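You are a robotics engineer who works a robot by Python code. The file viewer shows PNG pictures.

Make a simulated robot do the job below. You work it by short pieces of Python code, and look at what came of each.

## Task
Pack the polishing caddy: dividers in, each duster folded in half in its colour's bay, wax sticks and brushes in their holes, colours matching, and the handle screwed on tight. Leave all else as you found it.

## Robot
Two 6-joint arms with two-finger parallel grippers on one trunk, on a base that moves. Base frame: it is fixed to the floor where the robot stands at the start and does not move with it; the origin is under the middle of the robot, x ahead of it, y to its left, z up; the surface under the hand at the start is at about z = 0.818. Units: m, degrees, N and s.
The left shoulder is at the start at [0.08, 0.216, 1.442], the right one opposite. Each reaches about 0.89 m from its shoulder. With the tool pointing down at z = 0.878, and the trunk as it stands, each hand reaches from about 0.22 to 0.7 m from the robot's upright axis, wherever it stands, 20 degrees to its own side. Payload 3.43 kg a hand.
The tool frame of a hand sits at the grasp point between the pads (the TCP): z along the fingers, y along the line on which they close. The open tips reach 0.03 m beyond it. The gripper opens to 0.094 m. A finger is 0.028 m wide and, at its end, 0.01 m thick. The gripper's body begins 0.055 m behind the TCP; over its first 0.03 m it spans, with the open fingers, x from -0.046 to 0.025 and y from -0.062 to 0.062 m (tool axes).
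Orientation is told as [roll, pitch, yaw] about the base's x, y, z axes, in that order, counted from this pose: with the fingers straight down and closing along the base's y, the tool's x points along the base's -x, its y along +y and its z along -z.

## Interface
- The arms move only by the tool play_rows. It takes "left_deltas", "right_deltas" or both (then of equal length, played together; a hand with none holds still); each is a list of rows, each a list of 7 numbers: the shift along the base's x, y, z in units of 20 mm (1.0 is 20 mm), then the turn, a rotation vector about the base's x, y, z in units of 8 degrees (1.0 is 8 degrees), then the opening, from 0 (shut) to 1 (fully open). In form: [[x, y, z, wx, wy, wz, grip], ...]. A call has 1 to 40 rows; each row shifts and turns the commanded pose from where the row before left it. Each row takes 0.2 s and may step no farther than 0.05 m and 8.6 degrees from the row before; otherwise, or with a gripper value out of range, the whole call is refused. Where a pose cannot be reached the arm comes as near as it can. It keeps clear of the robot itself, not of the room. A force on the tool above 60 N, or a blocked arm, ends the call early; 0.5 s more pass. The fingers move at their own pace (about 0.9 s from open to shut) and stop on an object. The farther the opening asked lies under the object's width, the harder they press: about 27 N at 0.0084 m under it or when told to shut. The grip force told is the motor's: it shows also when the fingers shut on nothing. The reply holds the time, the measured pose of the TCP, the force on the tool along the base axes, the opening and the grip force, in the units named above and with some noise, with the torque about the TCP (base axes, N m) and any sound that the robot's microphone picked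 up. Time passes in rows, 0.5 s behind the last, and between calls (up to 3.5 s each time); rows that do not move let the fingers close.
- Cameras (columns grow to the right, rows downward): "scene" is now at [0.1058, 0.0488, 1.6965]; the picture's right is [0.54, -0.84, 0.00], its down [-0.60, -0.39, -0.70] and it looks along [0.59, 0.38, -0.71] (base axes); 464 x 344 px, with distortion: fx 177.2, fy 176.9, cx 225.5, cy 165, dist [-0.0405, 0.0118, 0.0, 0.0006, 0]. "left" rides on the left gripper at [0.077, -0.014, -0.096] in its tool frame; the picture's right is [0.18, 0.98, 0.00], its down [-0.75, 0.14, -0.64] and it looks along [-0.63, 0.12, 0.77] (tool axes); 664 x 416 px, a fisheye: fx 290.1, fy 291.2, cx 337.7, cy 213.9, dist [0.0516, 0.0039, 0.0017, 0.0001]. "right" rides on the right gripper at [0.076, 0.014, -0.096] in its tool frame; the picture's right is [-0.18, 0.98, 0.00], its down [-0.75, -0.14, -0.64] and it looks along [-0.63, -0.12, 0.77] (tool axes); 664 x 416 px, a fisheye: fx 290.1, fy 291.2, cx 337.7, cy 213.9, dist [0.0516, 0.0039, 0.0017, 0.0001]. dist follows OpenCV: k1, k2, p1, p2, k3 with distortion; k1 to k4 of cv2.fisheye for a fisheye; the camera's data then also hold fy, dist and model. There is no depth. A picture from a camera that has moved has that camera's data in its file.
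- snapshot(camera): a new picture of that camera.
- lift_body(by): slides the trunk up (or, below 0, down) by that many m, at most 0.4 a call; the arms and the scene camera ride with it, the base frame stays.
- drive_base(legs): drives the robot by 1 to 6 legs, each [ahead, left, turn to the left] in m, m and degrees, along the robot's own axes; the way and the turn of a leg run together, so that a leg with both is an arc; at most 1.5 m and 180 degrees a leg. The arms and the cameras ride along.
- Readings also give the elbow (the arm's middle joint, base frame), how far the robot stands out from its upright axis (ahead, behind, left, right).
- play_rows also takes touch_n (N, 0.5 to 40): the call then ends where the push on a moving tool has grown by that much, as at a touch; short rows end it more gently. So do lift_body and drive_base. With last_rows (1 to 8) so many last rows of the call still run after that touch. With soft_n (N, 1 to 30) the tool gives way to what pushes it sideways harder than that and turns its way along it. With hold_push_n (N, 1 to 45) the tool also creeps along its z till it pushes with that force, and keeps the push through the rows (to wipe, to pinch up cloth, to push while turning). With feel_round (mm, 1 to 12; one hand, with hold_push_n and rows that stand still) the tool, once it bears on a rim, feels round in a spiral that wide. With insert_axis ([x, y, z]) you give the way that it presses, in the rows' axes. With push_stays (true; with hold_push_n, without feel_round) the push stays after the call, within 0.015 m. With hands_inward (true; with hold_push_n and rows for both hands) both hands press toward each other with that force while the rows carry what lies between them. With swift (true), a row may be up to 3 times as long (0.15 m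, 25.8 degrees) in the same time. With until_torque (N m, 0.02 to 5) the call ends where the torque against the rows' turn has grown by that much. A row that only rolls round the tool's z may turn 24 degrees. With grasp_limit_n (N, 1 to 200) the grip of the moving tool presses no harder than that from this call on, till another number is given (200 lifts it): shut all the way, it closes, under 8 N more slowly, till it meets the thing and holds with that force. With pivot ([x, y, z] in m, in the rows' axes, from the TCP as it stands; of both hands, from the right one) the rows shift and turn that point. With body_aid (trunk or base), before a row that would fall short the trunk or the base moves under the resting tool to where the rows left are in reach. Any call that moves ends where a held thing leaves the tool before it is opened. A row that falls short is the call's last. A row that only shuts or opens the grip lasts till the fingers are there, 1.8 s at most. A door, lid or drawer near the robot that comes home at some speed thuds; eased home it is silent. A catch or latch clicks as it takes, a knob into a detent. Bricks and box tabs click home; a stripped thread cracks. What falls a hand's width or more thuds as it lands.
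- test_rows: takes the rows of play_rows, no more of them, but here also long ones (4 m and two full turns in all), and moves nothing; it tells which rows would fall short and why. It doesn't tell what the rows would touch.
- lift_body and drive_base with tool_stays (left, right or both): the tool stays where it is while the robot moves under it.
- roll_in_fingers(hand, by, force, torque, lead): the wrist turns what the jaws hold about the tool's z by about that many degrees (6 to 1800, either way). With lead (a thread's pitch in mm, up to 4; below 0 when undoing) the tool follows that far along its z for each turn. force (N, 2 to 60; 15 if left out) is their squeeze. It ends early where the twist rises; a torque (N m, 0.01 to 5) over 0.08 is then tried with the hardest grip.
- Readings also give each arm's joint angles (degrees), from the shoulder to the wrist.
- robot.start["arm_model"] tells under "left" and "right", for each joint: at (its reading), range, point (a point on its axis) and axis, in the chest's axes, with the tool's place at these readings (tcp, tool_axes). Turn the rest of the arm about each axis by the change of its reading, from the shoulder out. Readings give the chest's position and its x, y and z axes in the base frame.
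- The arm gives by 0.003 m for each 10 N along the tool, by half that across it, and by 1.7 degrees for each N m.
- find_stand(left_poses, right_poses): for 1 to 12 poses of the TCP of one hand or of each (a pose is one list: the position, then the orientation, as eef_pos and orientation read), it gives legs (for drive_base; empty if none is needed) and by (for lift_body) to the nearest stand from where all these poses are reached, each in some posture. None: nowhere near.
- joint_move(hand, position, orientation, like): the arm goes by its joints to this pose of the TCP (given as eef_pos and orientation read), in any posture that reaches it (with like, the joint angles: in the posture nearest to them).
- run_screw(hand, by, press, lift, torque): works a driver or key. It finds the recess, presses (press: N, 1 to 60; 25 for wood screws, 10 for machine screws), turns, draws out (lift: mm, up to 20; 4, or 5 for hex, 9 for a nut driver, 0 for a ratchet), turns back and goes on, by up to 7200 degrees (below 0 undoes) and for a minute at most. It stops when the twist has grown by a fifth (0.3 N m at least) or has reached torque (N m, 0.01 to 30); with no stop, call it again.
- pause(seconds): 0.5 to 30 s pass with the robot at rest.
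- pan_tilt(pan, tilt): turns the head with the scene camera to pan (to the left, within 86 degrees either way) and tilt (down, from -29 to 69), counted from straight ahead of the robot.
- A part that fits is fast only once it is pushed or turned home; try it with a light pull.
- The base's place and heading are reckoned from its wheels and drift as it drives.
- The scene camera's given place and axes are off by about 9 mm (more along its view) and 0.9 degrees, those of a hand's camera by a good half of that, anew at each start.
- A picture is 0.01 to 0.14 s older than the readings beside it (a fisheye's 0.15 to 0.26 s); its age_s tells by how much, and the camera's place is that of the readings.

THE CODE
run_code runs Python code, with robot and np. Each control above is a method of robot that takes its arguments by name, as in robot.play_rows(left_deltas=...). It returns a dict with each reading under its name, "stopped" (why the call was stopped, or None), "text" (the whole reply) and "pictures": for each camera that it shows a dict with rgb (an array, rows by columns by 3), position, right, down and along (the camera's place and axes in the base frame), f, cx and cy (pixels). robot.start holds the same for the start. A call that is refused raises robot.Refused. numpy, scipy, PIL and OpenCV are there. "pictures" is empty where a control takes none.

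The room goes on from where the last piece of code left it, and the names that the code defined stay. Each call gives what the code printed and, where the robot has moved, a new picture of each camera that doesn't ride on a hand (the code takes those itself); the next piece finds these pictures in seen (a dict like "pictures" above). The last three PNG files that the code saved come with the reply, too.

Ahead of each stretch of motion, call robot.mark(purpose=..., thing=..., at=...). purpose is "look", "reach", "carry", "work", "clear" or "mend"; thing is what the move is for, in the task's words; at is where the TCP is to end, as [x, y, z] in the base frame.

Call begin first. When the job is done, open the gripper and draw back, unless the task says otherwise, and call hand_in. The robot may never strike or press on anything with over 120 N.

Request:
begin()

```text
The code runs in /workdir/runs/start0.
clock: 0.0
left_eef_pos: [0.4045, 0.4032, 0.9792]
left_orientation: [0.0, 0.1, 0.0]
left_ft_force: [0.1, -1.2, 0.0]
left_wrist_torque: [0.01, -0.06, -0.05]
left_width: 0.0941
left_gripper_force: 0.1
left_joint angles: [29.9, 5.5, 0.0, 109.5, 0.0, -114.9, -29.9]
left_elbow: [0.1432, 0.2541, 1.0841]
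right_eef_pos: [0.5311, 0.0222, 0.9751]
right_orientation: [-0.1, 0.0, 0.0]
right_ft_force: [-0.2, -0.7, -0.3]
right_wrist_torque: [0.0, -0.04, 0.0]
right_width: 0.0941
right_gripper_force: 0.0
right_joint angles: [-27.8, 26.2, 0.0, 79.1, 0.0, -105.4, 27.8]
right_elbow: [0.2528, -0.1253, 1.1323]
trunk travel left (down, up): [-0.773, 0.067]
robot x, y, heading: [-0.003, -0.0044, 0.0]
stands out: [0.582, 0.332, 0.465, 0.31]
chest position: [-0.0001, 0.0005, 1.4405]
chest axes: [[1.0, 0.0, -0.0002], [0.0, 1.0, -0.0001], [0.0002, 0.0001, 1.0]]
head pan, tilt: [32.8, 45.6]
at 0 s; pictures: scene
```

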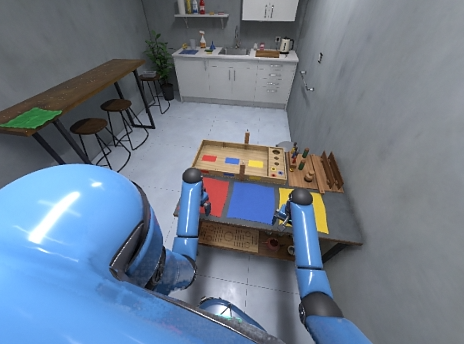

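```python
import numpy as np, cv2, json
from PIL import Image
print(robot.start.keys())
print(robot.start['text'] if 'text' in robot.start else None)
print(robot.start['arm_model'])
def save(p,name,scale=1,crop=None):
    a=p['rgb'] if isinstance(p,dict) else p
    if crop: a=a[crop[1]:crop[3],crop[0]:crop[2]]
    a=cv2.resize(a,None,fx=scale,fy=scale,interpolation=cv2.INTER_CUBIC)
    Image.fromarray(a).save(name)
r=robot.snapshot(camera='scene'); print(r.keys()); S0=r['pictures']['scene']
print({k:v for k,v in S0.items() if k!='rgb'})
L0=robot.snapshot(camera='left')['pictures']['left']; R0=robot.snapshot(camera='right')['pictures']['right']
print({k:v for k,v in L0.items() if k!='rgb'})
save(S0,'s.png',6,(165,120,375,270)); save(L0,'l.png',2); save(R0,'r.png',2)
```

```text
dict_keys(['stopped', 'text', 'clock', 'left_eef_pos', 'left_orientation', 'left_ft_force', 'left_wrist_torque', 'left_width', 'left_gripper_force', 'left_joint angles', 'left_elbow', 'right_eef_pos', 'right_orientation', 'right_ft_force', 'right_wrist_torque', 'right_width', 'right_gripper_force', 'right_joint angles', 'right_elbow', 'trunk travel left (down, up)', 'robot x, y, heading', 'stands out', 'chest position', 'chest axes', 'head pan, tilt', 'pictures', 'arm_model'])
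clock: 0.0
left_eef_pos: [0.4045, 0.4032, 0.9792]
left_orientation: [0.0, 0.1, 0.0]
left_ft_force: [0.1, -1.2, 0.0]
left_wrist_torque: [0.01, -0.06, -0.05]
left_width: 0.0941
left_gripper_force: 0.1
left_joint angles: [29.9, 5.5, 0.0, 109.5, 0.0, -114.9, -29.9]
left_elbow: [0.1432, 0.2541, 1.0841]
right_eef_pos: [0.5311, 0.0222, 0.9751]
right_orientation: [-0.1, 0.0, 0.0]
right_ft_force: [-0.2, -0.7, -0.3]
right_wrist_torque: [0.0, -0.04, 0.0]
right_width: 0.0941
right_gripper_force: 0.0
right_joint angles: [-27.8, 26.2, 0.0, 79.1, 0.0, -105.4, 27.8]
right_elbow: [0.2528, -0.1253, 1.1323]
trunk travel left (down, up): [-0.773, 0.067]
robot x, y, heading: [-0.003, -0.0044, 0.0]
stands out: [0.582, 0.332, 0.465, 0.31]
chest position: [-0.0001, 0.0005, 1.4405]
chest axes: [[1.0, 0.0, -0.0002], [0.0, 1.0, -0.0001], [0.0002, 0.0001, 1.0]]
head pan, tilt: [32.8, 45.6]
{'left': {'at': [29.92, 5.47, 0.0, 109.53, 0.03, -114.95, -29.86], 'range': [[-107.0, 107.0], [-66.0, 124.0], [0.0, 0.0], [2.0, 147.0], [-164.0, 164.0], [-115.0, 115.0], [-172.0, 172.0]], 'point': [[0.0797, 0.2155, 0.1021], [0.0797, 0.2155, 0.0002], [0.0887, 0.2207, -0.108], [0.1417, 0.2511, -0.357], [0.235, 0.3049, -0.3476], [0.4046, 0.4025, -0.2563], [0.4047, 0.4025, -0.3263]], 'axis': [[-0.0002, -0.0001, 1.0], [0.4988, -0.8667, 0.0], [0.0, 0.0, 0.0], [0.4988, -0.8667, 0.0], [-0.7854, -0.452, -0.4228], [0.4986, -0.8668, 0.0005], [-0.0012, -0.0001, 1.0]], 'slides': [False, False, False, False, False, False, False], 'tcp': [0.4049, 0.4025, -0.4613], 'tool_axes': [[-1.0, -0.0009, -0.0012], [-0.0009, 1.0, 0.0001], [0.0012, 0.0001, -1.0]]}, 'right': {'at': [-27.76, 26.23, 0.0, 79.14, 0.0, -105.37, 27.76], 'range': [[-107.0, 107.0], [-66.0, 124.0], [0.0, 0.0], [2.0, 147.0], [-164.0, 164.0], [-115.0, 115.0], [-172.0,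 172.0]], 'point': [[0.0797, -0.2158, 0.1021], [0.0797, -0.2158, 0.0002], [0.1222, -0.1934, -0.0973], [0.2509, -0.1257, -0.3085], [0.3463, -0.0754, -0.3172], [0.5305, 0.0215, -0.26], [0.5305, 0.0215, -0.33]], 'axis': [[0.0002, 0.0001, -1.0], [0.4658, -0.8849, 0.0], [0.0, 0.0, 0.0], [0.4658, -0.8849, 0.0], [0.8532, 0.4491, 0.2652], [0.4658, -0.8849, 0.0001], [0.0003, 0.0001, -1.0]], 'slides': [False, False, False, False, False, False, False], 'tcp': [0.5306, 0.0215, -0.465], 'tool_axes': [[-1.0, 0.0, -0.0003], [0.0, 1.0, 0.0001], [0.0003, 0.0001, -1.0]]}}
dict_keys(['stopped', 'text', 'taken', 'pictures'])
{'position': array([0.1058, 0.0488, 1.6965]), 'right': array([ 0.5421, -0.8403,  0.    ]), 'down': array([-0.6003, -0.3872, -0.6998]), 'along': array([ 0.588 ,  0.3794, -0.7143]), 'f': 177.2, 'cx': 225.5, 'cy': 165.0, 'fy': 176.9, 'dist': array([-0.0405,  0.0118,  0.    ,  0.0006,  0.    ]), 'model': 'radial', 'age_s': 0.045}
{'position': array([0.3287, 0.3899, 1.0747]), 'right': array([-0.1853,  0.9826, -0.0013]), 'down': array([0.7534, 0.1429, 0.6419]), 'along': array([ 0.6309,  0.1181, -0.7668]), 'f': 290.1, 'cx': 337.7, 'cy': 213.9, 'fy': 291.2, 'dist': array([0.0516, 0.0039, 0.0017, 0.0001]), 'model': 'fisheye', 'age_s': 0.254}
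at 0 s; pictures: s.png, l.png, r.png
```

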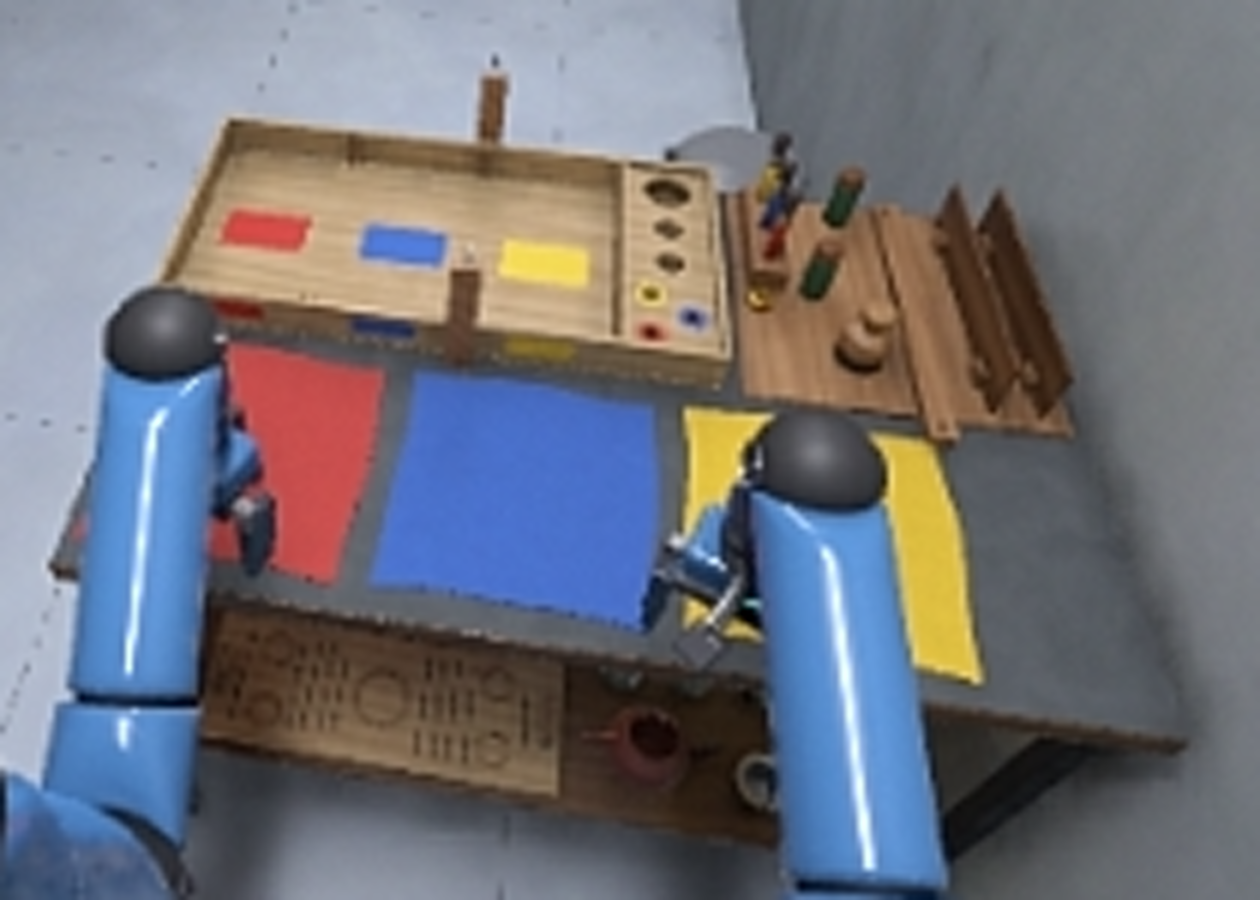

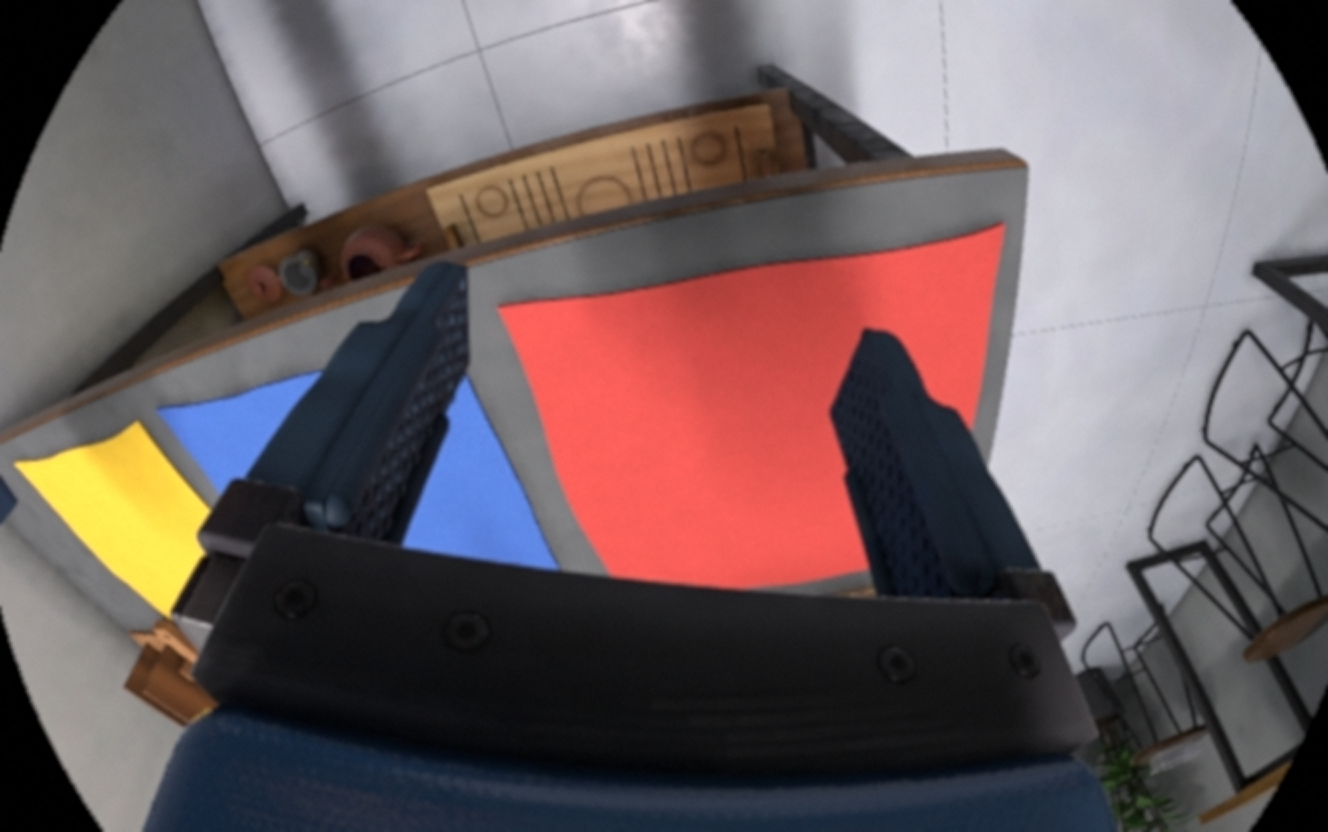

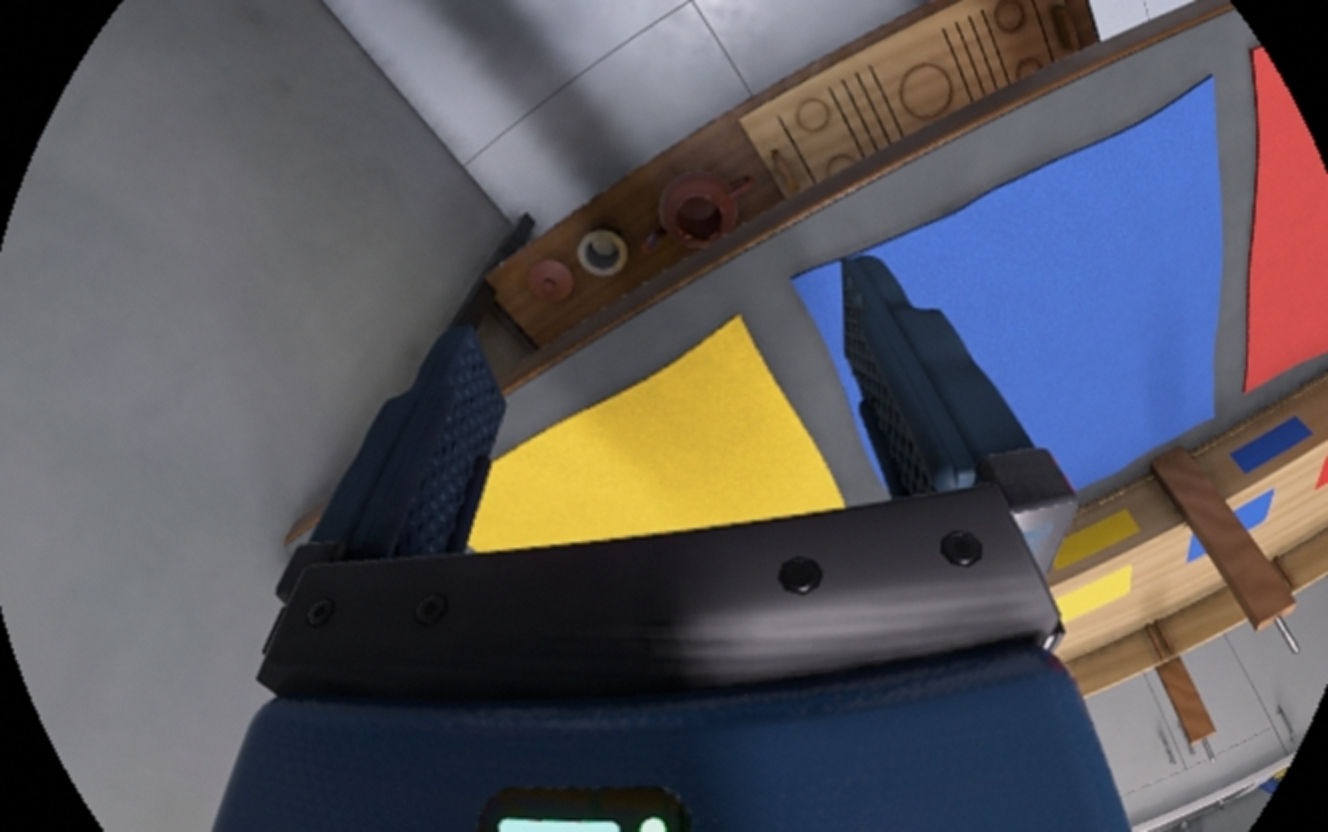

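```python
from scipy.spatial.transform import Rotation as Rot
def proj(p,P):
    P=np.atleast_2d(np.asarray(P,float))
    d=P-np.asarray(p['position'])
    x=d@p['right'];y=d@p['down'];z=d@p['along']
    fx=p['f'];fy=p.get('fy',fx);k=p['dist']
    if p['model']=='fisheye':
        r=np.hypot(x,y);th=np.arctan2(r,z)
        td=th*(1+k[0]*th**2+k[1]*th**4+k[2]*th**6+k[3]*th**8)
        s=td/np.maximum(r,1e-9)
        return np.c_[p['cx']+fx*x*s,p['cy']+fy*y*s]
    a=x/z;b=y/z;r2=a*a+b*b
    f=1+k[0]*r2+k[1]*r2**2+k[4]*r2**3
    ad=a*f+2*k[2]*a*b+k[3]*(r2+2*a*a); bd=b*f+k[2]*(r2+2*b*b)+2*k[3]*a*b
    o=np.c_[p['cx']+fx*ad,p['cy']+fy*bd]
    o[z<=0.01]=-1e4
    return o
def ray(p,uv):
    uv=np.atleast_2d(np.asarray(uv,float))
    fx=p['f'];fy=p.get('fy',fx);k=p['dist']
    a=(uv[:,0]-p['cx'])/fx;b=(uv[:,1]-p['cy'])/fy
    if p['model']=='fisheye':
        td=np.hypot(a,b);th=td.copy()
        for i in range(20):
            th=td/(1+k[0]*th**2+k[1]*th**4+k[2]*th**6+k[3]*th**8)
        s=np.sin(th)/np.maximum(td,1e-9)
        c=np.c_[a*s,b*s,np.cos(th)]
    else:
        K=np.array([[fx,0,p['cx']],[0,fy,p['cy']],[0,0,1]])
        u=cv2.undistortPoints(uv.reshape(-1,1,2),K,np.array(k,float)).reshape(-1,2)
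        c=np.c_[u,np.ones(len(u))]
    d=c@np.array([p['right'],p['down'],p['along']])
    return d/np.linalg.norm(d,axis=1,keepdims=True)
def hit(p,uv,z):
    d=ray(p,uv);o=np.asarray(p['position'])
    t=(z-o[2])/d[:,2]
    return o+d*t[:,None]
def tri(obs):
    A=np.zeros((3,3));b=np.zeros(3)
    for p,uv in obs:
        d=ray(p,uv)[0];M=np.eye(3)-np.outer(d,d);A+=M;b+=M@np.asarray(p['position'])
    X=np.linalg.solve(A,b)
    return X,[np.round(proj(p,X)[0]-np.array(uv),1) for p,uv in obs]
np.set_printoptions(precision=4,suppress=True,linewidth=160)
def c6(u,v): return [165+(u+.5)/6-.5,120+(v+.5)/6-.5]
for n,uv in dict(tl=(55,570),tr=(1188,742),blue_nl=(372,585),blue_nr=(645,630),blue_fl=(415,375),blue_fr=(655,405),y_fl=(684,408),y_nr=(982,684),y_fr=(938,440),r_nr=(335,583),r_fr=(385,370),cad_nr=(725,386),board_nl=(745,396),board_nr=(1073,436)).items():
    print(n,hit(S0,c6(*uv),0.818))
print(hit(R0,[[792/2,277/2],[1213/2,75/2],[1215/2,418/2],[741/2,315/2]],0.818))
print(hit(L0,[[498/2,305/2],[1005/2,223/2],[1027/2,166/2],[158/2,408/2],[138/2,422/2],[16/2,463/2]],0.818))
```

```text
tl [[0.3555 0.5472 0.818 ]]
tr [[ 0.7406 -0.3448  0.818 ]]
blue_nl [[0.5006 0.2967 0.818 ]]
blue_nr [[0.5931 0.0726 0.818 ]]
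blue_fl [[0.7296 0.3891 0.818 ]]
blue_fr [[0.8298 0.1599 0.818 ]]
y_fl [[0.8423 0.1331 0.818 ]]
y_nr [[ 0.7009 -0.1894  0.818 ]]
y_fr [[ 0.9431 -0.0999  0.818 ]]
r_nr [[0.4842 0.3258 0.818 ]]
r_fr [[0.7182 0.4193 0.818 ]]
cad_nr [[0.8932 0.1072 0.818 ]]
board_nl [[0.8917 0.0849 0.818 ]]
board_nr [[ 1.0233 -0.2169  0.818 ]]
[[0.5802 0.068  0.818 ]
 [0.489  0.297  0.818 ]
 [0.7261 0.3908 0.818 ]
 [0.5968 0.0412 0.818 ]]
[[ 0.4771  0.326   0.818 ]
 [ 0.3805  0.565   0.818 ]
 [ 0.3501  0.5635  0.818 ]
 [ 0.5913  0.059   0.818 ]
 [ 0.6102  0.0282  0.818 ]
 [ 0.7084 -0.2125  0.818 ]]
at 0 s; pictures: none, as the robot has not moved
```

```python
TH=np.radians(23.0)
def T2B(P):
    P=np.asarray(P,float);c,s=np.cos(TH),np.sin(TH)
    o=P.copy();o[...,0]=c*P[...,0]-s*P[...,1];o[...,1]=s*P[...,0]+c*P[...,1];return o
def B2T(P):
    P=np.asarray(P,float);c,s=np.cos(TH),np.sin(TH)
    o=P.copy();o[...,0]=c*P[...,0]+s*P[...,1];o[...,1]=-s*P[...,0]+c*P[...,1];return o
def plan(p,z,ur,vr,res,name=None,grid=0.05):
    us=np.arange(ur[1],ur[0],-res);vs=np.arange(vr[1],vr[0],-res)
    U,V=np.meshgrid(us,vs,indexing='ij')
    P=T2B(np.stack([U,V,np.full_like(U,z)],-1).reshape(-1,3))
    uv=proj(p,P).reshape(U.shape+(2,)).astype(np.float32)
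    im=cv2.remap(p['rgb'],uv[...,0],uv[...,1],cv2.INTER_CUBIC)
    im=np.ascontiguousarray(im)
    if grid:
        for u in np.arange(np.ceil(ur[0]/grid)*grid,ur[1],grid):
            r=int(round((ur[1]-u)/res));cv2.line(im,(0,r),(12,r),(255,255,255),1);cv2.putText(im,'%.3f'%u,(14,r+4),0,0.4,(0,255,0),1)
            for v in np.arange(np.ceil(vr[0]/grid)*grid,vr[1],grid):
                c=int(round((vr[1]-v)/res));cv2.drawMarker(im,(c,r),(0,255,255),cv2.MARKER_CROSS,5,1)
        for v in np.arange(np.ceil(vr[0]/grid)*grid,vr[1],grid):
            c=int(round((vr[1]-v)/res));cv2.line(im,(c,0),(c,12),(255,255,255),1);cv2.putText(im,'%.3f'%v,(c-18,24),0,0.35,(0,255,0),1)
    if name: Image.fromarray(im).save(name)
    return im
# average several scene frames
fr=[robot.snapshot(camera='scene')['pictures']['scene'] for i in range(8)]
S0=dict(fr[0]);S0['rgb']=np.mean([f['rgb'] for f in fr],0).round().astype(np.uint8)
plan(S0,0.818,(0.45,1.35),(-0.7,0.45),0.0009,'p.png')
save(S0,'s.png',12,(255,125,355,205))
save(S0,'s2.png',3)
```

```text
at 0 s; pictures: p.png, s.png, s2.png
```

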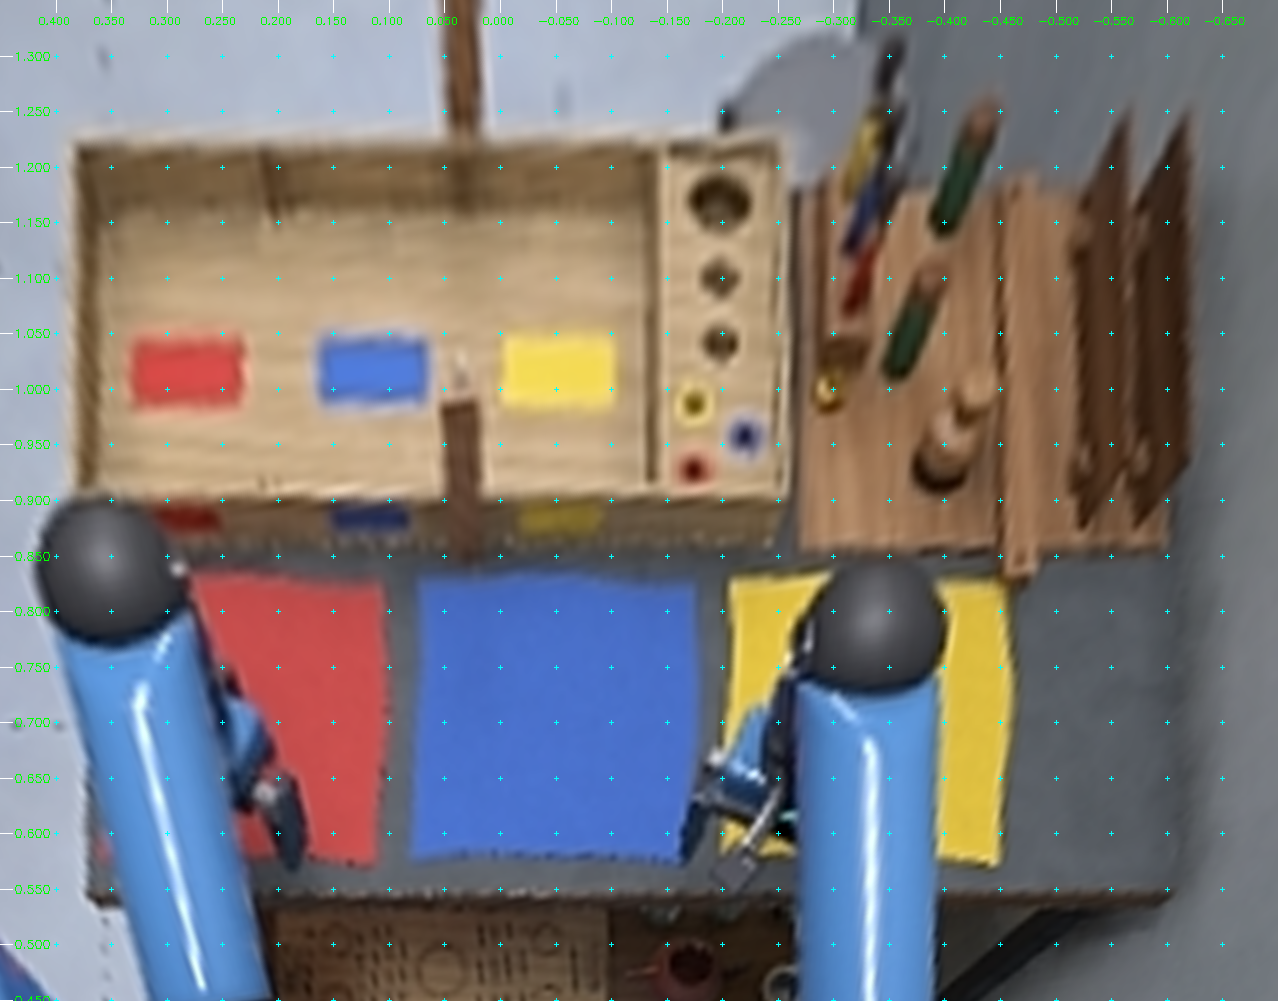

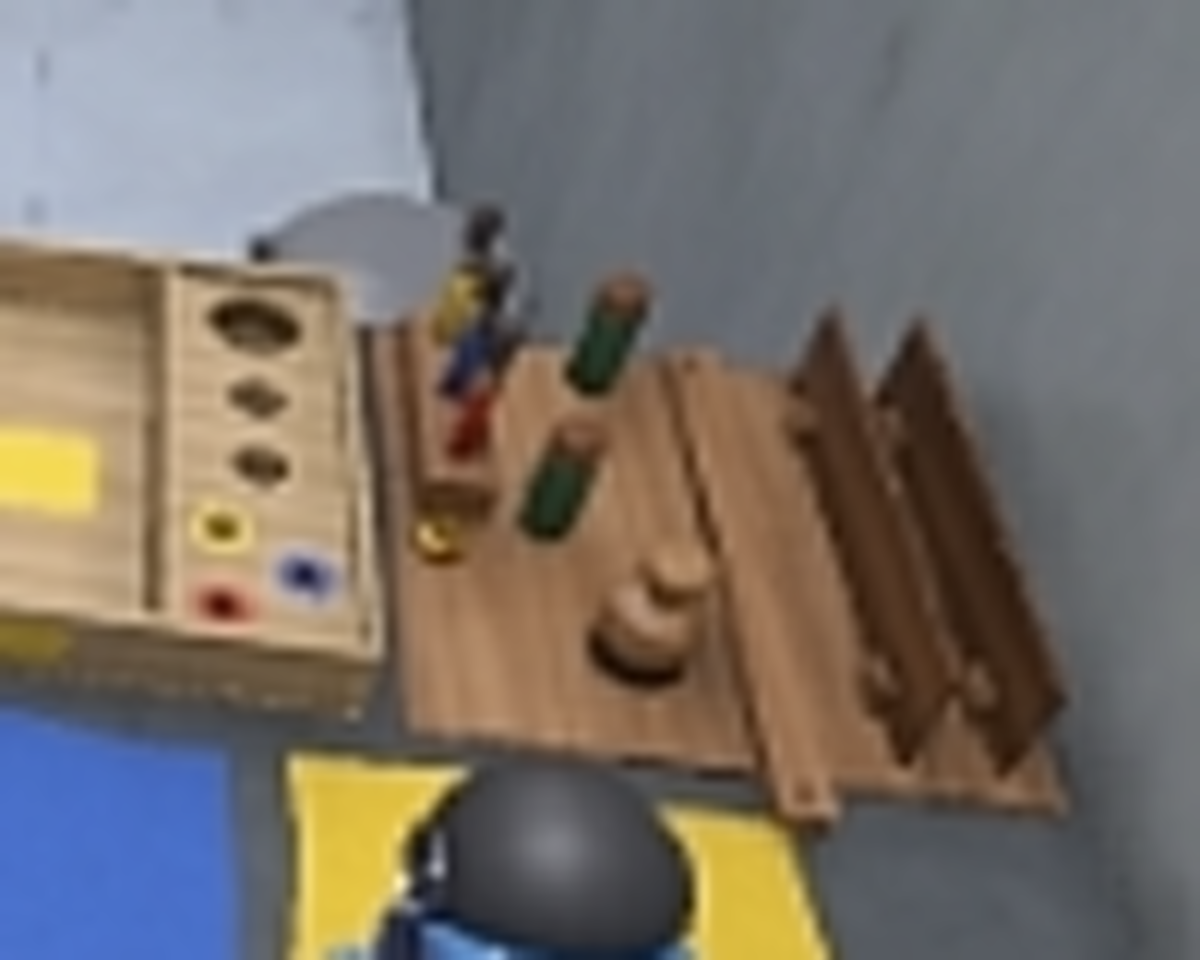

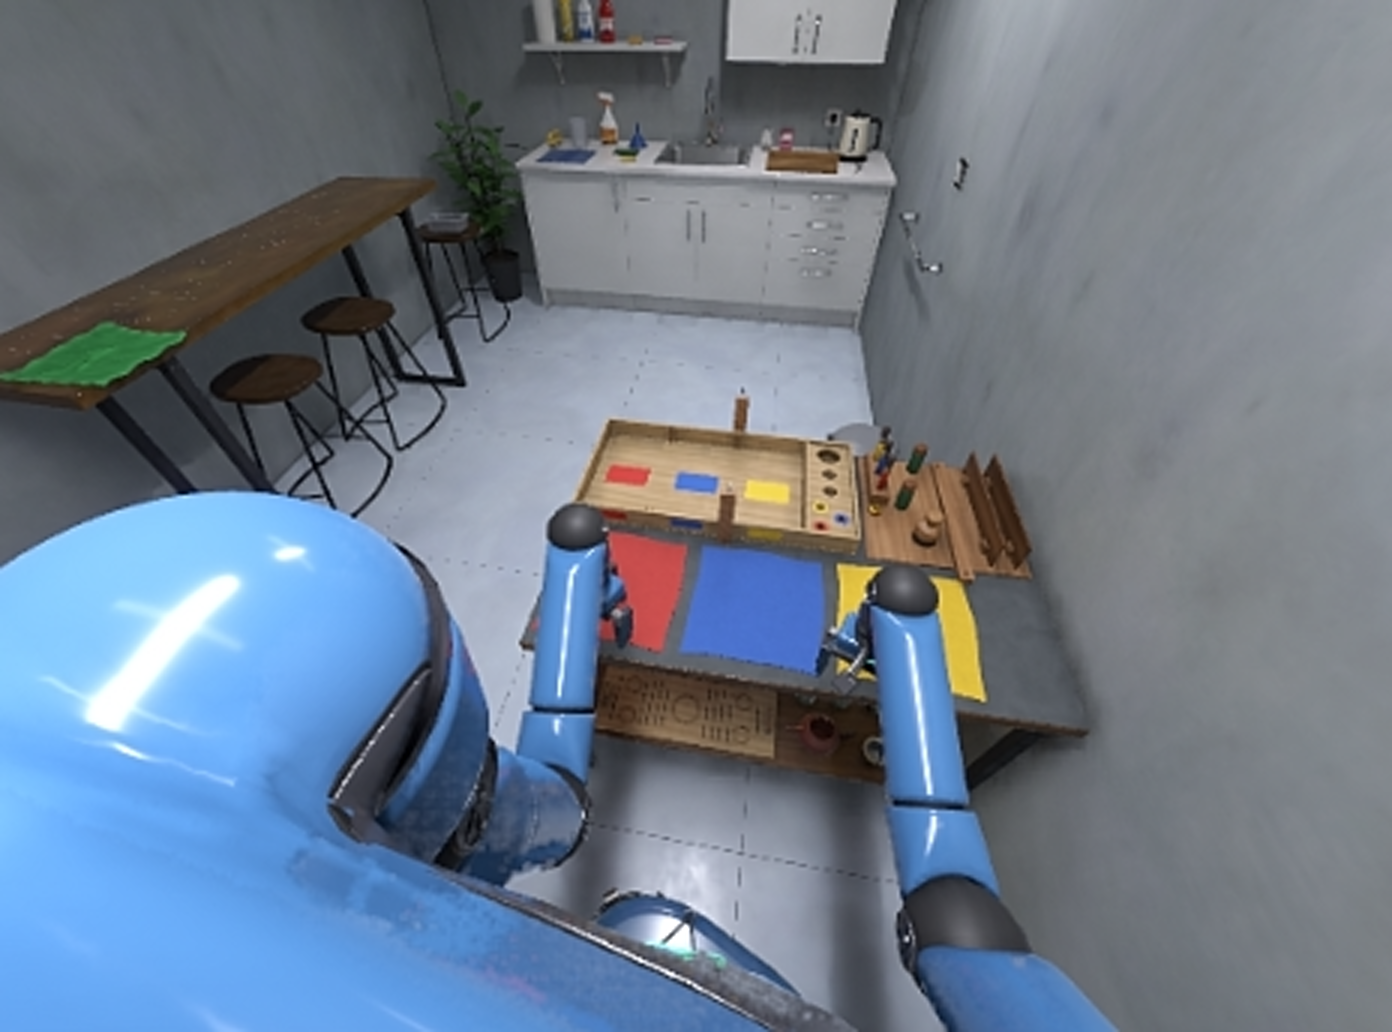

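```python
# shelf tray corner (near-right corner of tea tray), shelf near-right corner, foot
X,e=tri([(L0,(428/2,190/2)),(R0,(740/2,119/2)),(S0,c6(556,796))]);print('tray corner',B2T(X),e)
X,e=tri([(L0,(220/2,266/2)),(R0,(487/2,277/2))]);print('shelf corner R',B2T(X),e)
X,e=tri([(L0,(302/2,207/2)),(R0,(528/2,214/2))]);print('foot R',B2T(X),e)
print('foot L',B2T(hit(L0,(763/2,68/2),0.02)))
X,e=tri([(R0,(1297/2,652/2)),(S0,c6(467,245))]);print('near stud top',B2T(X),e)
X,e=tri([(R0,(1211/2,758/2)),(S0,c6(495,57))]);print('far stud top',B2T(X),e)
for z in (0.1,0.2,0.3,0.4): print('base front',z,hit(S0,[[650/3,892/3],[740/3,935/3],[600/3,910/3],[810/3,1005/3]],z))
for nm,h,P in [('far nut','right',[1.17,0.035,1.0]),('far nut','left',[1.17,0.035,1.0]),('divider','right',[1.0,-0.56,0.9]),('wax','right',[1.14,-0.4,0.9]),('big hole','right',[1.12,-0.19,0.92])]:
    r=robot.find_stand(**{h+'_poses':[list(T2B(P))+[0,0,23]]}); print(nm,h,r['text'])
```

```text
tray corner [ 0.5907 -0.1505  0.3146] [array([-0.5,  0.8]), array([1.2, 1.2]), array([-0.2,  0.9])]
shelf corner R [ 0.5737 -0.5673  0.3142] [array([-0.3, -0.9]), array([0.6, 0.9])]
foot R [ 0.5754 -0.5678  0.0366] [array([-0.2, -0.8]), array([0.5, 0.7])]
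foot L [[0.5767 0.3542 0.02  ]]
near stud top [0.8517 0.0342 0.988 ] [array([-0.8,  1.4]), array([-0.3,  0.2])]
far stud top [1.1813 0.0338 0.9829] [array([-0.1,  0.1]), array([-0.,  0.])]
base front 0.1 [[ 0.2364  0.2112  0.1   ]
 [ 0.2821 -0.0142  0.1   ]
 [ 0.1411  0.2917  0.1   ]
 [ 0.2575 -0.2016  0.1   ]]
base front 0.2 [[ 0.2282  0.201   0.2   ]
 [ 0.2711 -0.0103  0.2   ]
 [ 0.1389  0.2765  0.2   ]
 [ 0.248  -0.1859  0.2   ]]
base front 0.3 [[ 0.2201  0.1908  0.3   ]
 [ 0.26   -0.0063  0.3   ]
 [ 0.1367  0.2613  0.3   ]
 [ 0.2385 -0.1702  0.3   ]]
base front 0.4 [[ 0.2119  0.1807  0.4   ]
 [ 0.249  -0.0024  0.4   ]
 [ 0.1345  0.2461  0.4   ]
 [ 0.229  -0.1546  0.4   ]]
far nut right legs: [[0.675, 1.05, 0.0]]
by: 0.0
far nut left legs: None
by: None
divider right legs: [[0.3, -0.075, 0.0], [0.0, 0.0, 60.0]]
by: -0.2
wax right legs: None
by: None
big hole right legs: None
by: None
at 0 s; pictures: scene
```

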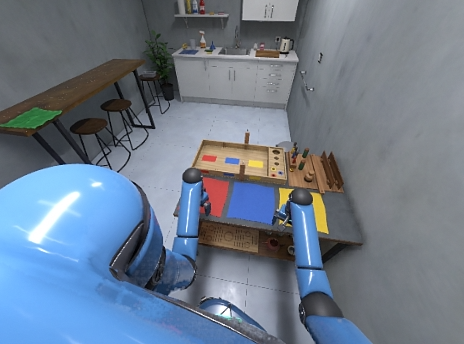

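```python
save(S0,'s.png',8,(170,270,320,344))
save(S0,'s2.png',10,(255,95,335,165))
print('wall-floor',B2T(hit(S0,[[860/3,330/3],[872/3,410/3]],0)))
print('wall-floor R0',B2T(hit(R0,[[322/2,2/2],[465/2,165/2],[510/2,220/2]],0)))
print('wall-floor L0',B2T(hit(L0,[[200/2,2/2],[262/2,147/2],[290/2,205/2]],0)))
print('cabinet',B2T(hit(S0,[[548/3,305/3],[855/3,325/3]],0)))
print('stools',B2T(hit(S0,[[355/3,515/3],[390/3,470/3],[445/3,405/3],[465/3,385/3],[400/3,450/3]],0)))
for z in (0.05,0.3,0.45,0.6): print('bin',z,B2T(hit(S0,[[828/3,436/3],[855/3,425/3],[878/3,432/3]],z)))
```

```text
wall-floor [[ 3.439  -0.6305  0.    ]
 [ 2.5588 -0.6317  0.    ]]
wall-floor R0 [[ 0.0114 -0.6212  0.    ]
 [ 0.427  -0.6163  0.    ]
 [ 0.5649 -0.6193  0.    ]]
wall-floor L0 [[ 0.1076 -0.625   0.    ]
 [ 0.4325 -0.6242  0.    ]
 [ 0.5687 -0.623   0.    ]]
cabinet [[ 3.4291  1.4859  0.    ]
 [ 3.5018 -0.6027  0.    ]]
stools [[1.3935 1.6511 0.    ]
 [1.6859 1.6549 0.    ]
 [2.2135 1.6398 0.    ]
 [2.4105 1.6174 0.    ]
 [1.8279 1.6848 0.    ]]
bin 0.05 [[ 2.2303 -0.381   0.05  ]
 [ 2.3425 -0.5175  0.05  ]
 [ 2.3055 -0.6268  0.05  ]]
bin 0.3 [[ 1.9093 -0.3226  0.3   ]
 [ 2.0045 -0.4384  0.3   ]
 [ 1.9731 -0.5311  0.3   ]]
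bin 0.45 [[ 1.7167 -0.2876  0.45  ]
 [ 1.8017 -0.3909  0.45  ]
 [ 1.7737 -0.4736  0.45  ]]
bin 0.6 [[ 1.5242 -0.2525  0.6   ]
 [ 1.5989 -0.3434  0.6   ]
 [ 1.5743 -0.4162  0.6   ]]
at 0 s; pictures: s.png, s2.png
```

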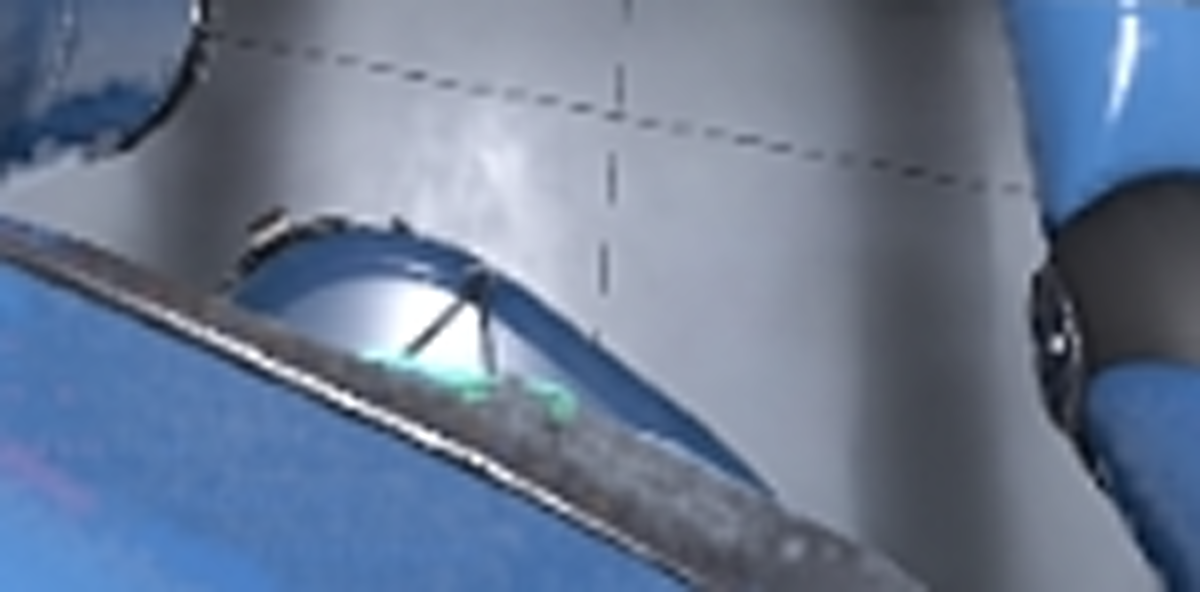

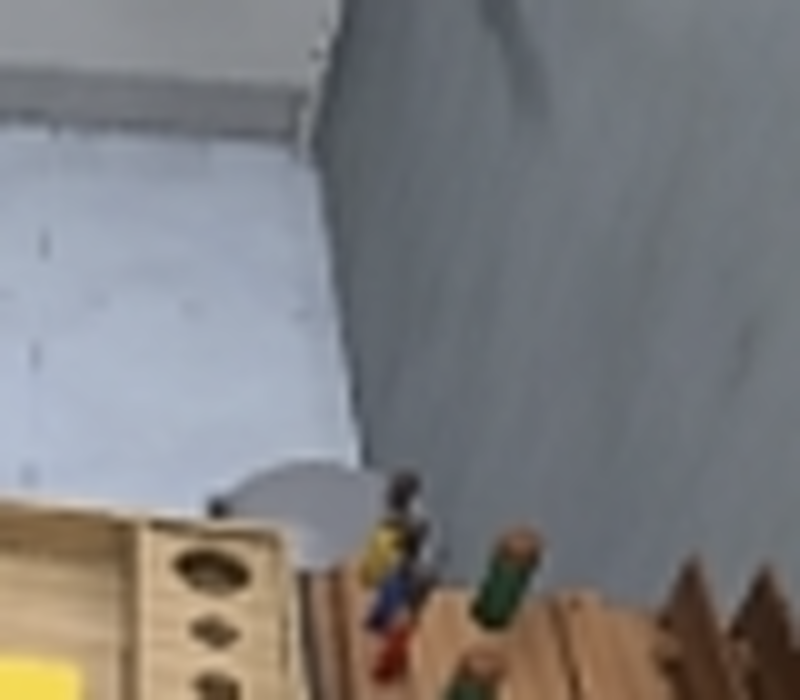

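```python
R0T=np.diag([-1.,1,-1])
def ori2R(o): return Rot.from_euler('xyz',o,degrees=True).as_matrix()@R0T
def R2ori(R): return Rot.from_matrix(R@R0T).as_euler('xyz',degrees=True)
st=robot.start
for h,p,pts in (('left',L0,[(270,522),(1040,600),(195,672),(1093,745),(228,712),(1085,757),(233,480),(200,540),(1055,572),(1075,625)]),('right',R0,[(302,567),(995,485),(258,682),(1060,632),(275,700),(1055,650),(1045,450),(1075,492),(296,545),(277,590)])):
    R=ori2R(st[h+'_orientation']);t=np.array(st[h+'_eef_pos'])
    o=(p['position']-t)@R
    print(h,o,np.array([p['right'],p['down'],p['along']])@R)
    for uv in pts:
        d=ray(p,np.array(uv)/2)[0]@R
        print(uv,o+d*(0.025-o[0])/d[0], o+d*(0.014-o[0])/d[0])
AM=st['arm_model']
def fk(h,q,full=False):
    m=AM[h];R=np.eye(3);t=np.zeros(3);pts=[];ax=[]
    for i in range(7):
        p=np.array(m['point'][i]);a=np.array(m['axis'][i])
        pts.append(R@p+t);ax.append(R@a)
        if i==2: continue
        Ri=Rot.from_rotvec(a/np.linalg.norm(a)*np.radians(q[i]-m['at'][i])).as_matrix()
        t=t+R@(p-Ri@p);R=R@Ri
    P=R@np.array(m['tcp'])+t;Rt=R@np.array(m['tool_axes']).T
    return (P,Rt,np.array(pts),np.array(ax)) if full else (P,Rt)
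def ik(h,P,R,q0=None):
    q=np.array(AM[h]['at'] if q0 is None else q0,float);rg=np.array(AM[h]['range'])
    for it in range(60):
        p,r,pts,ax=fk(h,q,True)
        e=np.r_[P-p,0.25*Rot.from_matrix(R@r.T).as_rotvec()]
        if np.linalg.norm(e)<2e-4: break
        J=np.r_[np.cross(ax,p-pts).T,0.25*ax.T]
        dq=J.T@np.linalg.solve(J@J.T+1e-4*np.eye(6),e)
        dq*=min(1,0.4/np.abs(dq).max())
        q=np.clip(q+np.degrees(dq),rg[:,0],rg[:,1])
    return q,np.linalg.norm(e),pts
def Rz(a): return Rot.from_euler('z',a,degrees=True).as_matrix()
def Ry(a): return Rot.from_euler('y',a,degrees=True).as_matrix()
def Rx(a): return Rot.from_euler('x',a,degrees=True).as_matrix()
def RT(yaw=0,tilt=0,lean=0):
    # tool rotation in bench axes; tilt>0: fingers point to +u, lean>0: fingers point to +v
    return Rx(lean)@Ry(-tilt)@Rz(yaw)@R0T
def ikT(h,stand,P,R,q0=None):
    u,v,psi,zc=stand;C=Rz(psi);c=np.array([u,v,zc])
    q,e,pts=ik(h,C.T@(np.array(P)-c),C.T@R,q0)
    return q,e,pts@C.T+c
for stand in [(0.255,-0.06,35,1.2),(0.265,-0.06,30,1.2),(0.29,0,0,1.2),(0.255,-0.06,35,1.24)]:
    print(stand)
    for P,t in [([1.015,-0.52,0.885],20),([1.015,-0.567,0.885],20),([1.015,-0.567,0.98],20),([1.015,0.034,0.885],20),([1.015,0.197,0.885],20),([1.015,0.197,0.98],20),([1.015,0.034,0.885],0),([0.9,-0.4,1.05],0)]:
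        q,e,pts=ikT('right',stand,P,RT(0,t));print('  ',P,t,q.round(0),round(e,4),pts[3].round(3))
```

```text
left [ 0.076  -0.0133 -0.0954] [[ 0.1853  0.9826  0.0016]
 [-0.7523  0.1429 -0.6432]
 [-0.6322  0.1181  0.7657]]
(270, 522) [ 0.025  -0.0496 -0.06  ] [ 0.014  -0.0574 -0.0524]
(1040, 600) [ 0.025   0.0463 -0.0585] [ 0.014   0.0591 -0.0505]
(195, 672) [ 0.025  -0.0491 -0.0789] [ 0.014  -0.0569 -0.0753]
(1093, 745) [ 0.025   0.0453 -0.0794] [ 0.014  0.058 -0.076]
(228, 712) [ 0.025  -0.044  -0.0816] [ 0.014  -0.0507 -0.0786]
(1085, 757) [ 0.025   0.0433 -0.0807] [ 0.014   0.0555 -0.0775]
(233, 480) [ 0.025  -0.0576 -0.0553] [ 0.014  -0.0671 -0.0466]
(200, 540) [ 0.025  -0.0568 -0.0645] [ 0.014  -0.0662 -0.0578]
(1055, 572) [ 0.025   0.0519 -0.0535] [ 0.014   0.066  -0.0444]
(1075, 625) [ 0.025   0.0509 -0.0626] [ 0.014   0.0648 -0.0555]
right [ 0.077   0.0124 -0.0954] [[-0.1832  0.9831 -0.0016]
 [-0.7534 -0.1414 -0.6423]
 [-0.6316 -0.1165  0.7665]]
(302, 567) [ 0.025  -0.0531 -0.0518] [ 0.014  -0.0669 -0.0425]
(995, 485) [ 0.025   0.0416 -0.0515] [ 0.014   0.0478 -0.0422]
(258, 682) [ 0.025  -0.0515 -0.0708] [ 0.014  -0.065  -0.0656]
(1060, 632) [ 0.025   0.0411 -0.0717] [ 0.014   0.0471 -0.0667]
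(275, 700) [ 0.025  -0.0471 -0.073 ] [ 0.014  -0.0597 -0.0683]
(1055, 650) [ 0.025   0.0398 -0.0735] [ 0.014   0.0455 -0.0688]
(1045, 450) [ 0.025   0.0507 -0.0472] [ 0.014   0.0588 -0.037 ]
(1075, 492) [ 0.025   0.0512 -0.0548] [ 0.014   0.0594 -0.0462]
(296, 545) [ 0.025  -0.0569 -0.0473] [ 0.014  -0.0716 -0.0371]
(277, 590) [ 0.025  -0.0561 -0.0559] [ 0.014  -0.0706 -0.0475]
(0.255, -0.06, 35, 1.2)
   [1.015, -0.52, 0.885] 20 [ 68.  48.   0.  66.  11. -97. -30.] 0.0001 [ 0.689 -0.352  0.984]
   [1.015, -0.567, 0.885] 20 [ 72.  53.   0.  55.  12. -92. -35.] 0.0001 [ 0.694 -0.379  1.014]
   [1.015, -0.567, 0.98] 20 [  72.   60.    0.   60.   12. -103.  -32.] 0.0001 [ 0.709 -0.39   1.049]
   [1.015, 0.034, 0.885] 20 [  11.   39.    0.   82.   -8. -103.   21.] 0.0001 [ 0.68  -0.085  0.944]
   [1.015, 0.197, 0.885] 20 [ -3.  55.   0.  51. -12. -90.  36.] 0.0001 [0.696 0.004 1.023]
   [1.015, 0.197, 0.98] 20 [  -3.   61.    0.   57.  -12. -101.   34.] 0.0001 [0.709 0.014 1.057]
   [1.015, 0.034, 0.885] 0 [  13.   51.    0.   61.   -0. -113.   22.] 0.0 [ 0.729 -0.079  1.003]
   [0.9, -0.4, 1.05] 0 [  60.   55.    0.  102.   -0. -115.  -25.] 0.2393 [ 0.734 -0.324  1.025]
(0.265, -0.06, 30, 1.2)
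   [1.015, -0.52, 0.885] 20 [ 62.  47.   0.  68.  10. -98. -29.] 0.0 [ 0.687 -0.359  0.978]
   [1.015, -0.567, 0.885] 20 [ 66.  52.   0.  58.  11. -93. -33.] 0.0002 [ 0.692 -0.386  1.004]
   [1.015, -0.567, 0.98] 20 [  66.   58.    0.   63.   12. -104.  -31.] 0.0002 [ 0.708 -0.398  1.04 ]
   [1.015, 0.034, 0.885] 20 [   4.   41.    0.   79.   -9. -102.   22.] 0.0 [ 0.681 -0.093  0.95 ]
   [1.015, 0.197, 0.885] 20 [ -9.  58.   0.  45. -12. -88.  38.] 0.0001 [ 0.697 -0.002  1.041]
   [1.015, 0.197, 0.98] 20 [ -9.  64.   0.  51. -13. -99.  35.] 0.0002 [0.708 0.007 1.073]
   [1.015, 0.034, 0.885] 0 [   7.   53.    0.   58.   -0. -111.   23.] 0.0001 [ 0.729 -0.086  1.012]
   [0.9, -0.4, 1.05] 0 [  53.   55.    0.  104.   -0. -115.  -23.] 0.2466 [ 0.736 -0.331  1.024]
(0.29, 0, 0, 1.2)
   [1.015, -0.52, 0.885] 20 [ 28.  60.   0.  42.   9. -84. -27.] 0.0 [ 0.663 -0.371  1.05 ]
   [1.015, -0.567, 0.885] 20 [ 31.  74.   0.  12.  11. -69. -34.] 0.0008 [ 0.676 -0.403  1.135]
   [1.015, -0.567, 0.98] 20 [ 31.  73.   0.  32.  10. -87. -30.] 0.0001 [ 0.675 -0.402  1.128]
   [1.015, 0.034, 0.885] 20 [-23.  54.   0.  54.  -8. -90.  22.] 0.0001 [ 0.657 -0.091  1.015]
   [1.015, 0.197, 0.885] 20 [-36.  79.   0.   2. -12. -65.  39.] 0.0364 [ 0.655 -0.011  1.101]
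   [1.015, 0.197, 0.98] 20 [-36.  87.   0.   2. -12. -72.  37.] 0.0267 [ 0.663 -0.006  1.149]
   [1.015, 0.034, 0.885] 0 [-21.  80.   0.   2.   0. -82.  21.] 0.0192 [ 0.698 -0.089  1.107]
   [0.9, -0.4, 1.05] 0 [  19.   59.    0.   83.   -0. -115.  -19.] 0.1547 [ 0.682 -0.324  1.048]
(0.255, -0.06, 35, 1.24)
   [1.015, -0.52, 0.885] 20 [ 68.  46.   0.  62.  11. -91. -31.] 0.0001 [ 0.683 -0.348  1.014]
   [1.015, -0.567, 0.885] 20 [ 72.  52.   0.  51.  12. -86. -36.] 0.0001 [ 0.69  -0.376  1.046]
   [1.015, -0.567, 0.98] 20 [ 72.  57.   0.  59.  12. -99. -33.] 0.0001 [ 0.702 -0.385  1.071]
   [1.015, 0.034, 0.885] 20 [ 11.  37.   0.  79.  -8. -97.  22.] 0.0 [ 0.669 -0.09   0.973]
   [1.015, 0.197, 0.885] 20 [ -3.  54.   0.  47. -12. -85.  37.] 0.0001 [0.693 0.002 1.056]
   [1.015, 0.197, 0.98] 20 [ -3.  58.   0.  55. -12. -97.  35.] 0.0001 [0.703 0.009 1.08 ]
   [1.015, 0.034, 0.885] 0 [  13.   49.    0.   58.   -0. -107.   22.] 0.0 [ 0.722 -0.081  1.032]
   [0.9, -0.4, 1.05] 0 [  60.   49.    0.  102.   -0. -115.  -25.] 0.2028 [ 0.716 -0.315  1.032]
at 0 s; pictures: none, as the robot has not moved
```

```python
STATE={}
def upd(r):
    for k,v in r.items():
        if k not in('pictures','text'): STATE[k]=v
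    return r
upd(robot.start)
OFF=np.zeros(3)   # bench frame = Rz(-TH)*base - OFF
def b2t(P): return B2T(P)
def leg_to(x,y,hd):
    x0,y0,h0=STATE['robot x, y, heading']
    th=np.radians((hd-h0+180)%360-180)
    d=Rz(-h0-np.degrees(th)/2)[:2,:2]@np.array([x-x0,y-y0])
    if abs(th)>1e-4: d*=(th/2)/np.sin(th/2)
    return [float(d[0]),float(d[1]),float(np.degrees(th))]
def brief(r):
    print('stopped:',r['stopped'],'| t',r.get('clock'))
    for h in('left','right'):
        if h+'_eef_pos' in r: print(' ',h,B2T(r[h+'_eef_pos']),r[h+'_orientation'],'F',r[h+'_ft_force'],'w',r[h+'_width'],'q',r[h+'_joint angles'])
    if 'robot x, y, heading' in r:
        x,y,hd=r['robot x, y, heading'];print('  base',B2T([x,y,0])[:2],hd-np.degrees(TH),'chest z',r['chest position'][2])
p=T2B([0.245,-0.07,0])
robot.mark(purpose='reach',thing='first divider',at=T2B([1.015,-0.52,0.885]).tolist())
r=upd(robot.drive_base(legs=[leg_to(p[0],p[1],23+37)]));print(r['text'])
robot.mark(purpose='look',thing='caddy and dividers',at=list(r['right_eef_pos']))
r=upd(robot.pan_tilt(pan=-45,tilt=50));brief(r)
def scene(n=6):
    fr=[robot.snapshot(camera='scene')['pictures']['scene'] for i in range(n)]
    S=dict(fr[-1]);S['rgb']=np.mean([f['rgb'] for f in fr],0).round().astype(np.uint8);return S
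def cam(h,n=3):
    fr=[robot.snapshot(camera=h)['pictures'][h] for i in range(n)]
    S=dict(fr[-1]);S['rgb']=np.mean([f['rgb'] for f in fr],0).round().astype(np.uint8);S['hand']=h
    S['tcp']=np.array(STATE[h+'_eef_pos']);S['ori']=np.array(STATE[h+'_orientation']);return S
S1=scene();R1=cam('right')
plan(S1,0.818,(0.45,1.35),(-0.7,0.45),0.0009,'p.png');save(R1,'r.png',2)
```

```text
clock: 3.2
left_eef_pos: [0.1038, 0.5865, 0.9785]
left_orientation: [0.0, -0.1, 61.0]
left_ft_force: [-0.4, 0.4, -0.7]
left_wrist_torque: [0.0, 0.01, 0.03]
left_width: 0.0941
left_gripper_force: 0.1
left_joint angles: [29.9, 5.5, 0.0, 109.5, 0.0, -115.0, -29.8]
left_elbow: [0.1082, 0.283, 1.0798]
right_eef_pos: [0.4969, 0.5099, 0.9767]
right_orientation: [0.0, 0.0, 60.7]
right_ft_force: [0.6, -0.4, -0.6]
right_wrist_torque: [0.01, -0.02, 0.03]
right_width: 0.0941
right_gripper_force: 0.1
right_joint angles: [-27.8, 26.2, 0.0, 79.1, 0.0, -105.4, 27.8]
right_elbow: [0.491, 0.1964, 1.1307]
trunk travel left (down, up): [-0.773, 0.067]
robot x, y, heading: [0.2567, 0.0386, 60.7]
stands out: [0.581, 0.403, 0.465, 0.357]
chest position: [0.2568, 0.0354, 1.442]
chest axes: [[0.4874, 0.8732, 0.0008], [-0.8732, 0.4874, -0.0001], [-0.0005, -0.0006, 1.0]]
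head pan, tilt: [32.8, 45.6]
stopped: None | t 5.2
  left [0.3244 0.5008 0.979 ] [0.0, 0.0, 61.0] F [0.4, 0.4, 0.5] w 0.0941 q [29.9, 5.5, 0.0, 109.5, 0.0, -115.0, -29.8]
  right [0.657  0.2766 0.9752] [0.0, 0.0, 60.7] F [-0.9, 0.2, 0.1] w 0.0941 q [-27.8, 26.2, 0.0, 79.1, 0.0, -105.3, 27.8]
  base [ 0.2515 -0.0647] 37.7 chest z 1.441
at 5 s; pictures: scene, p.png, r.png
```

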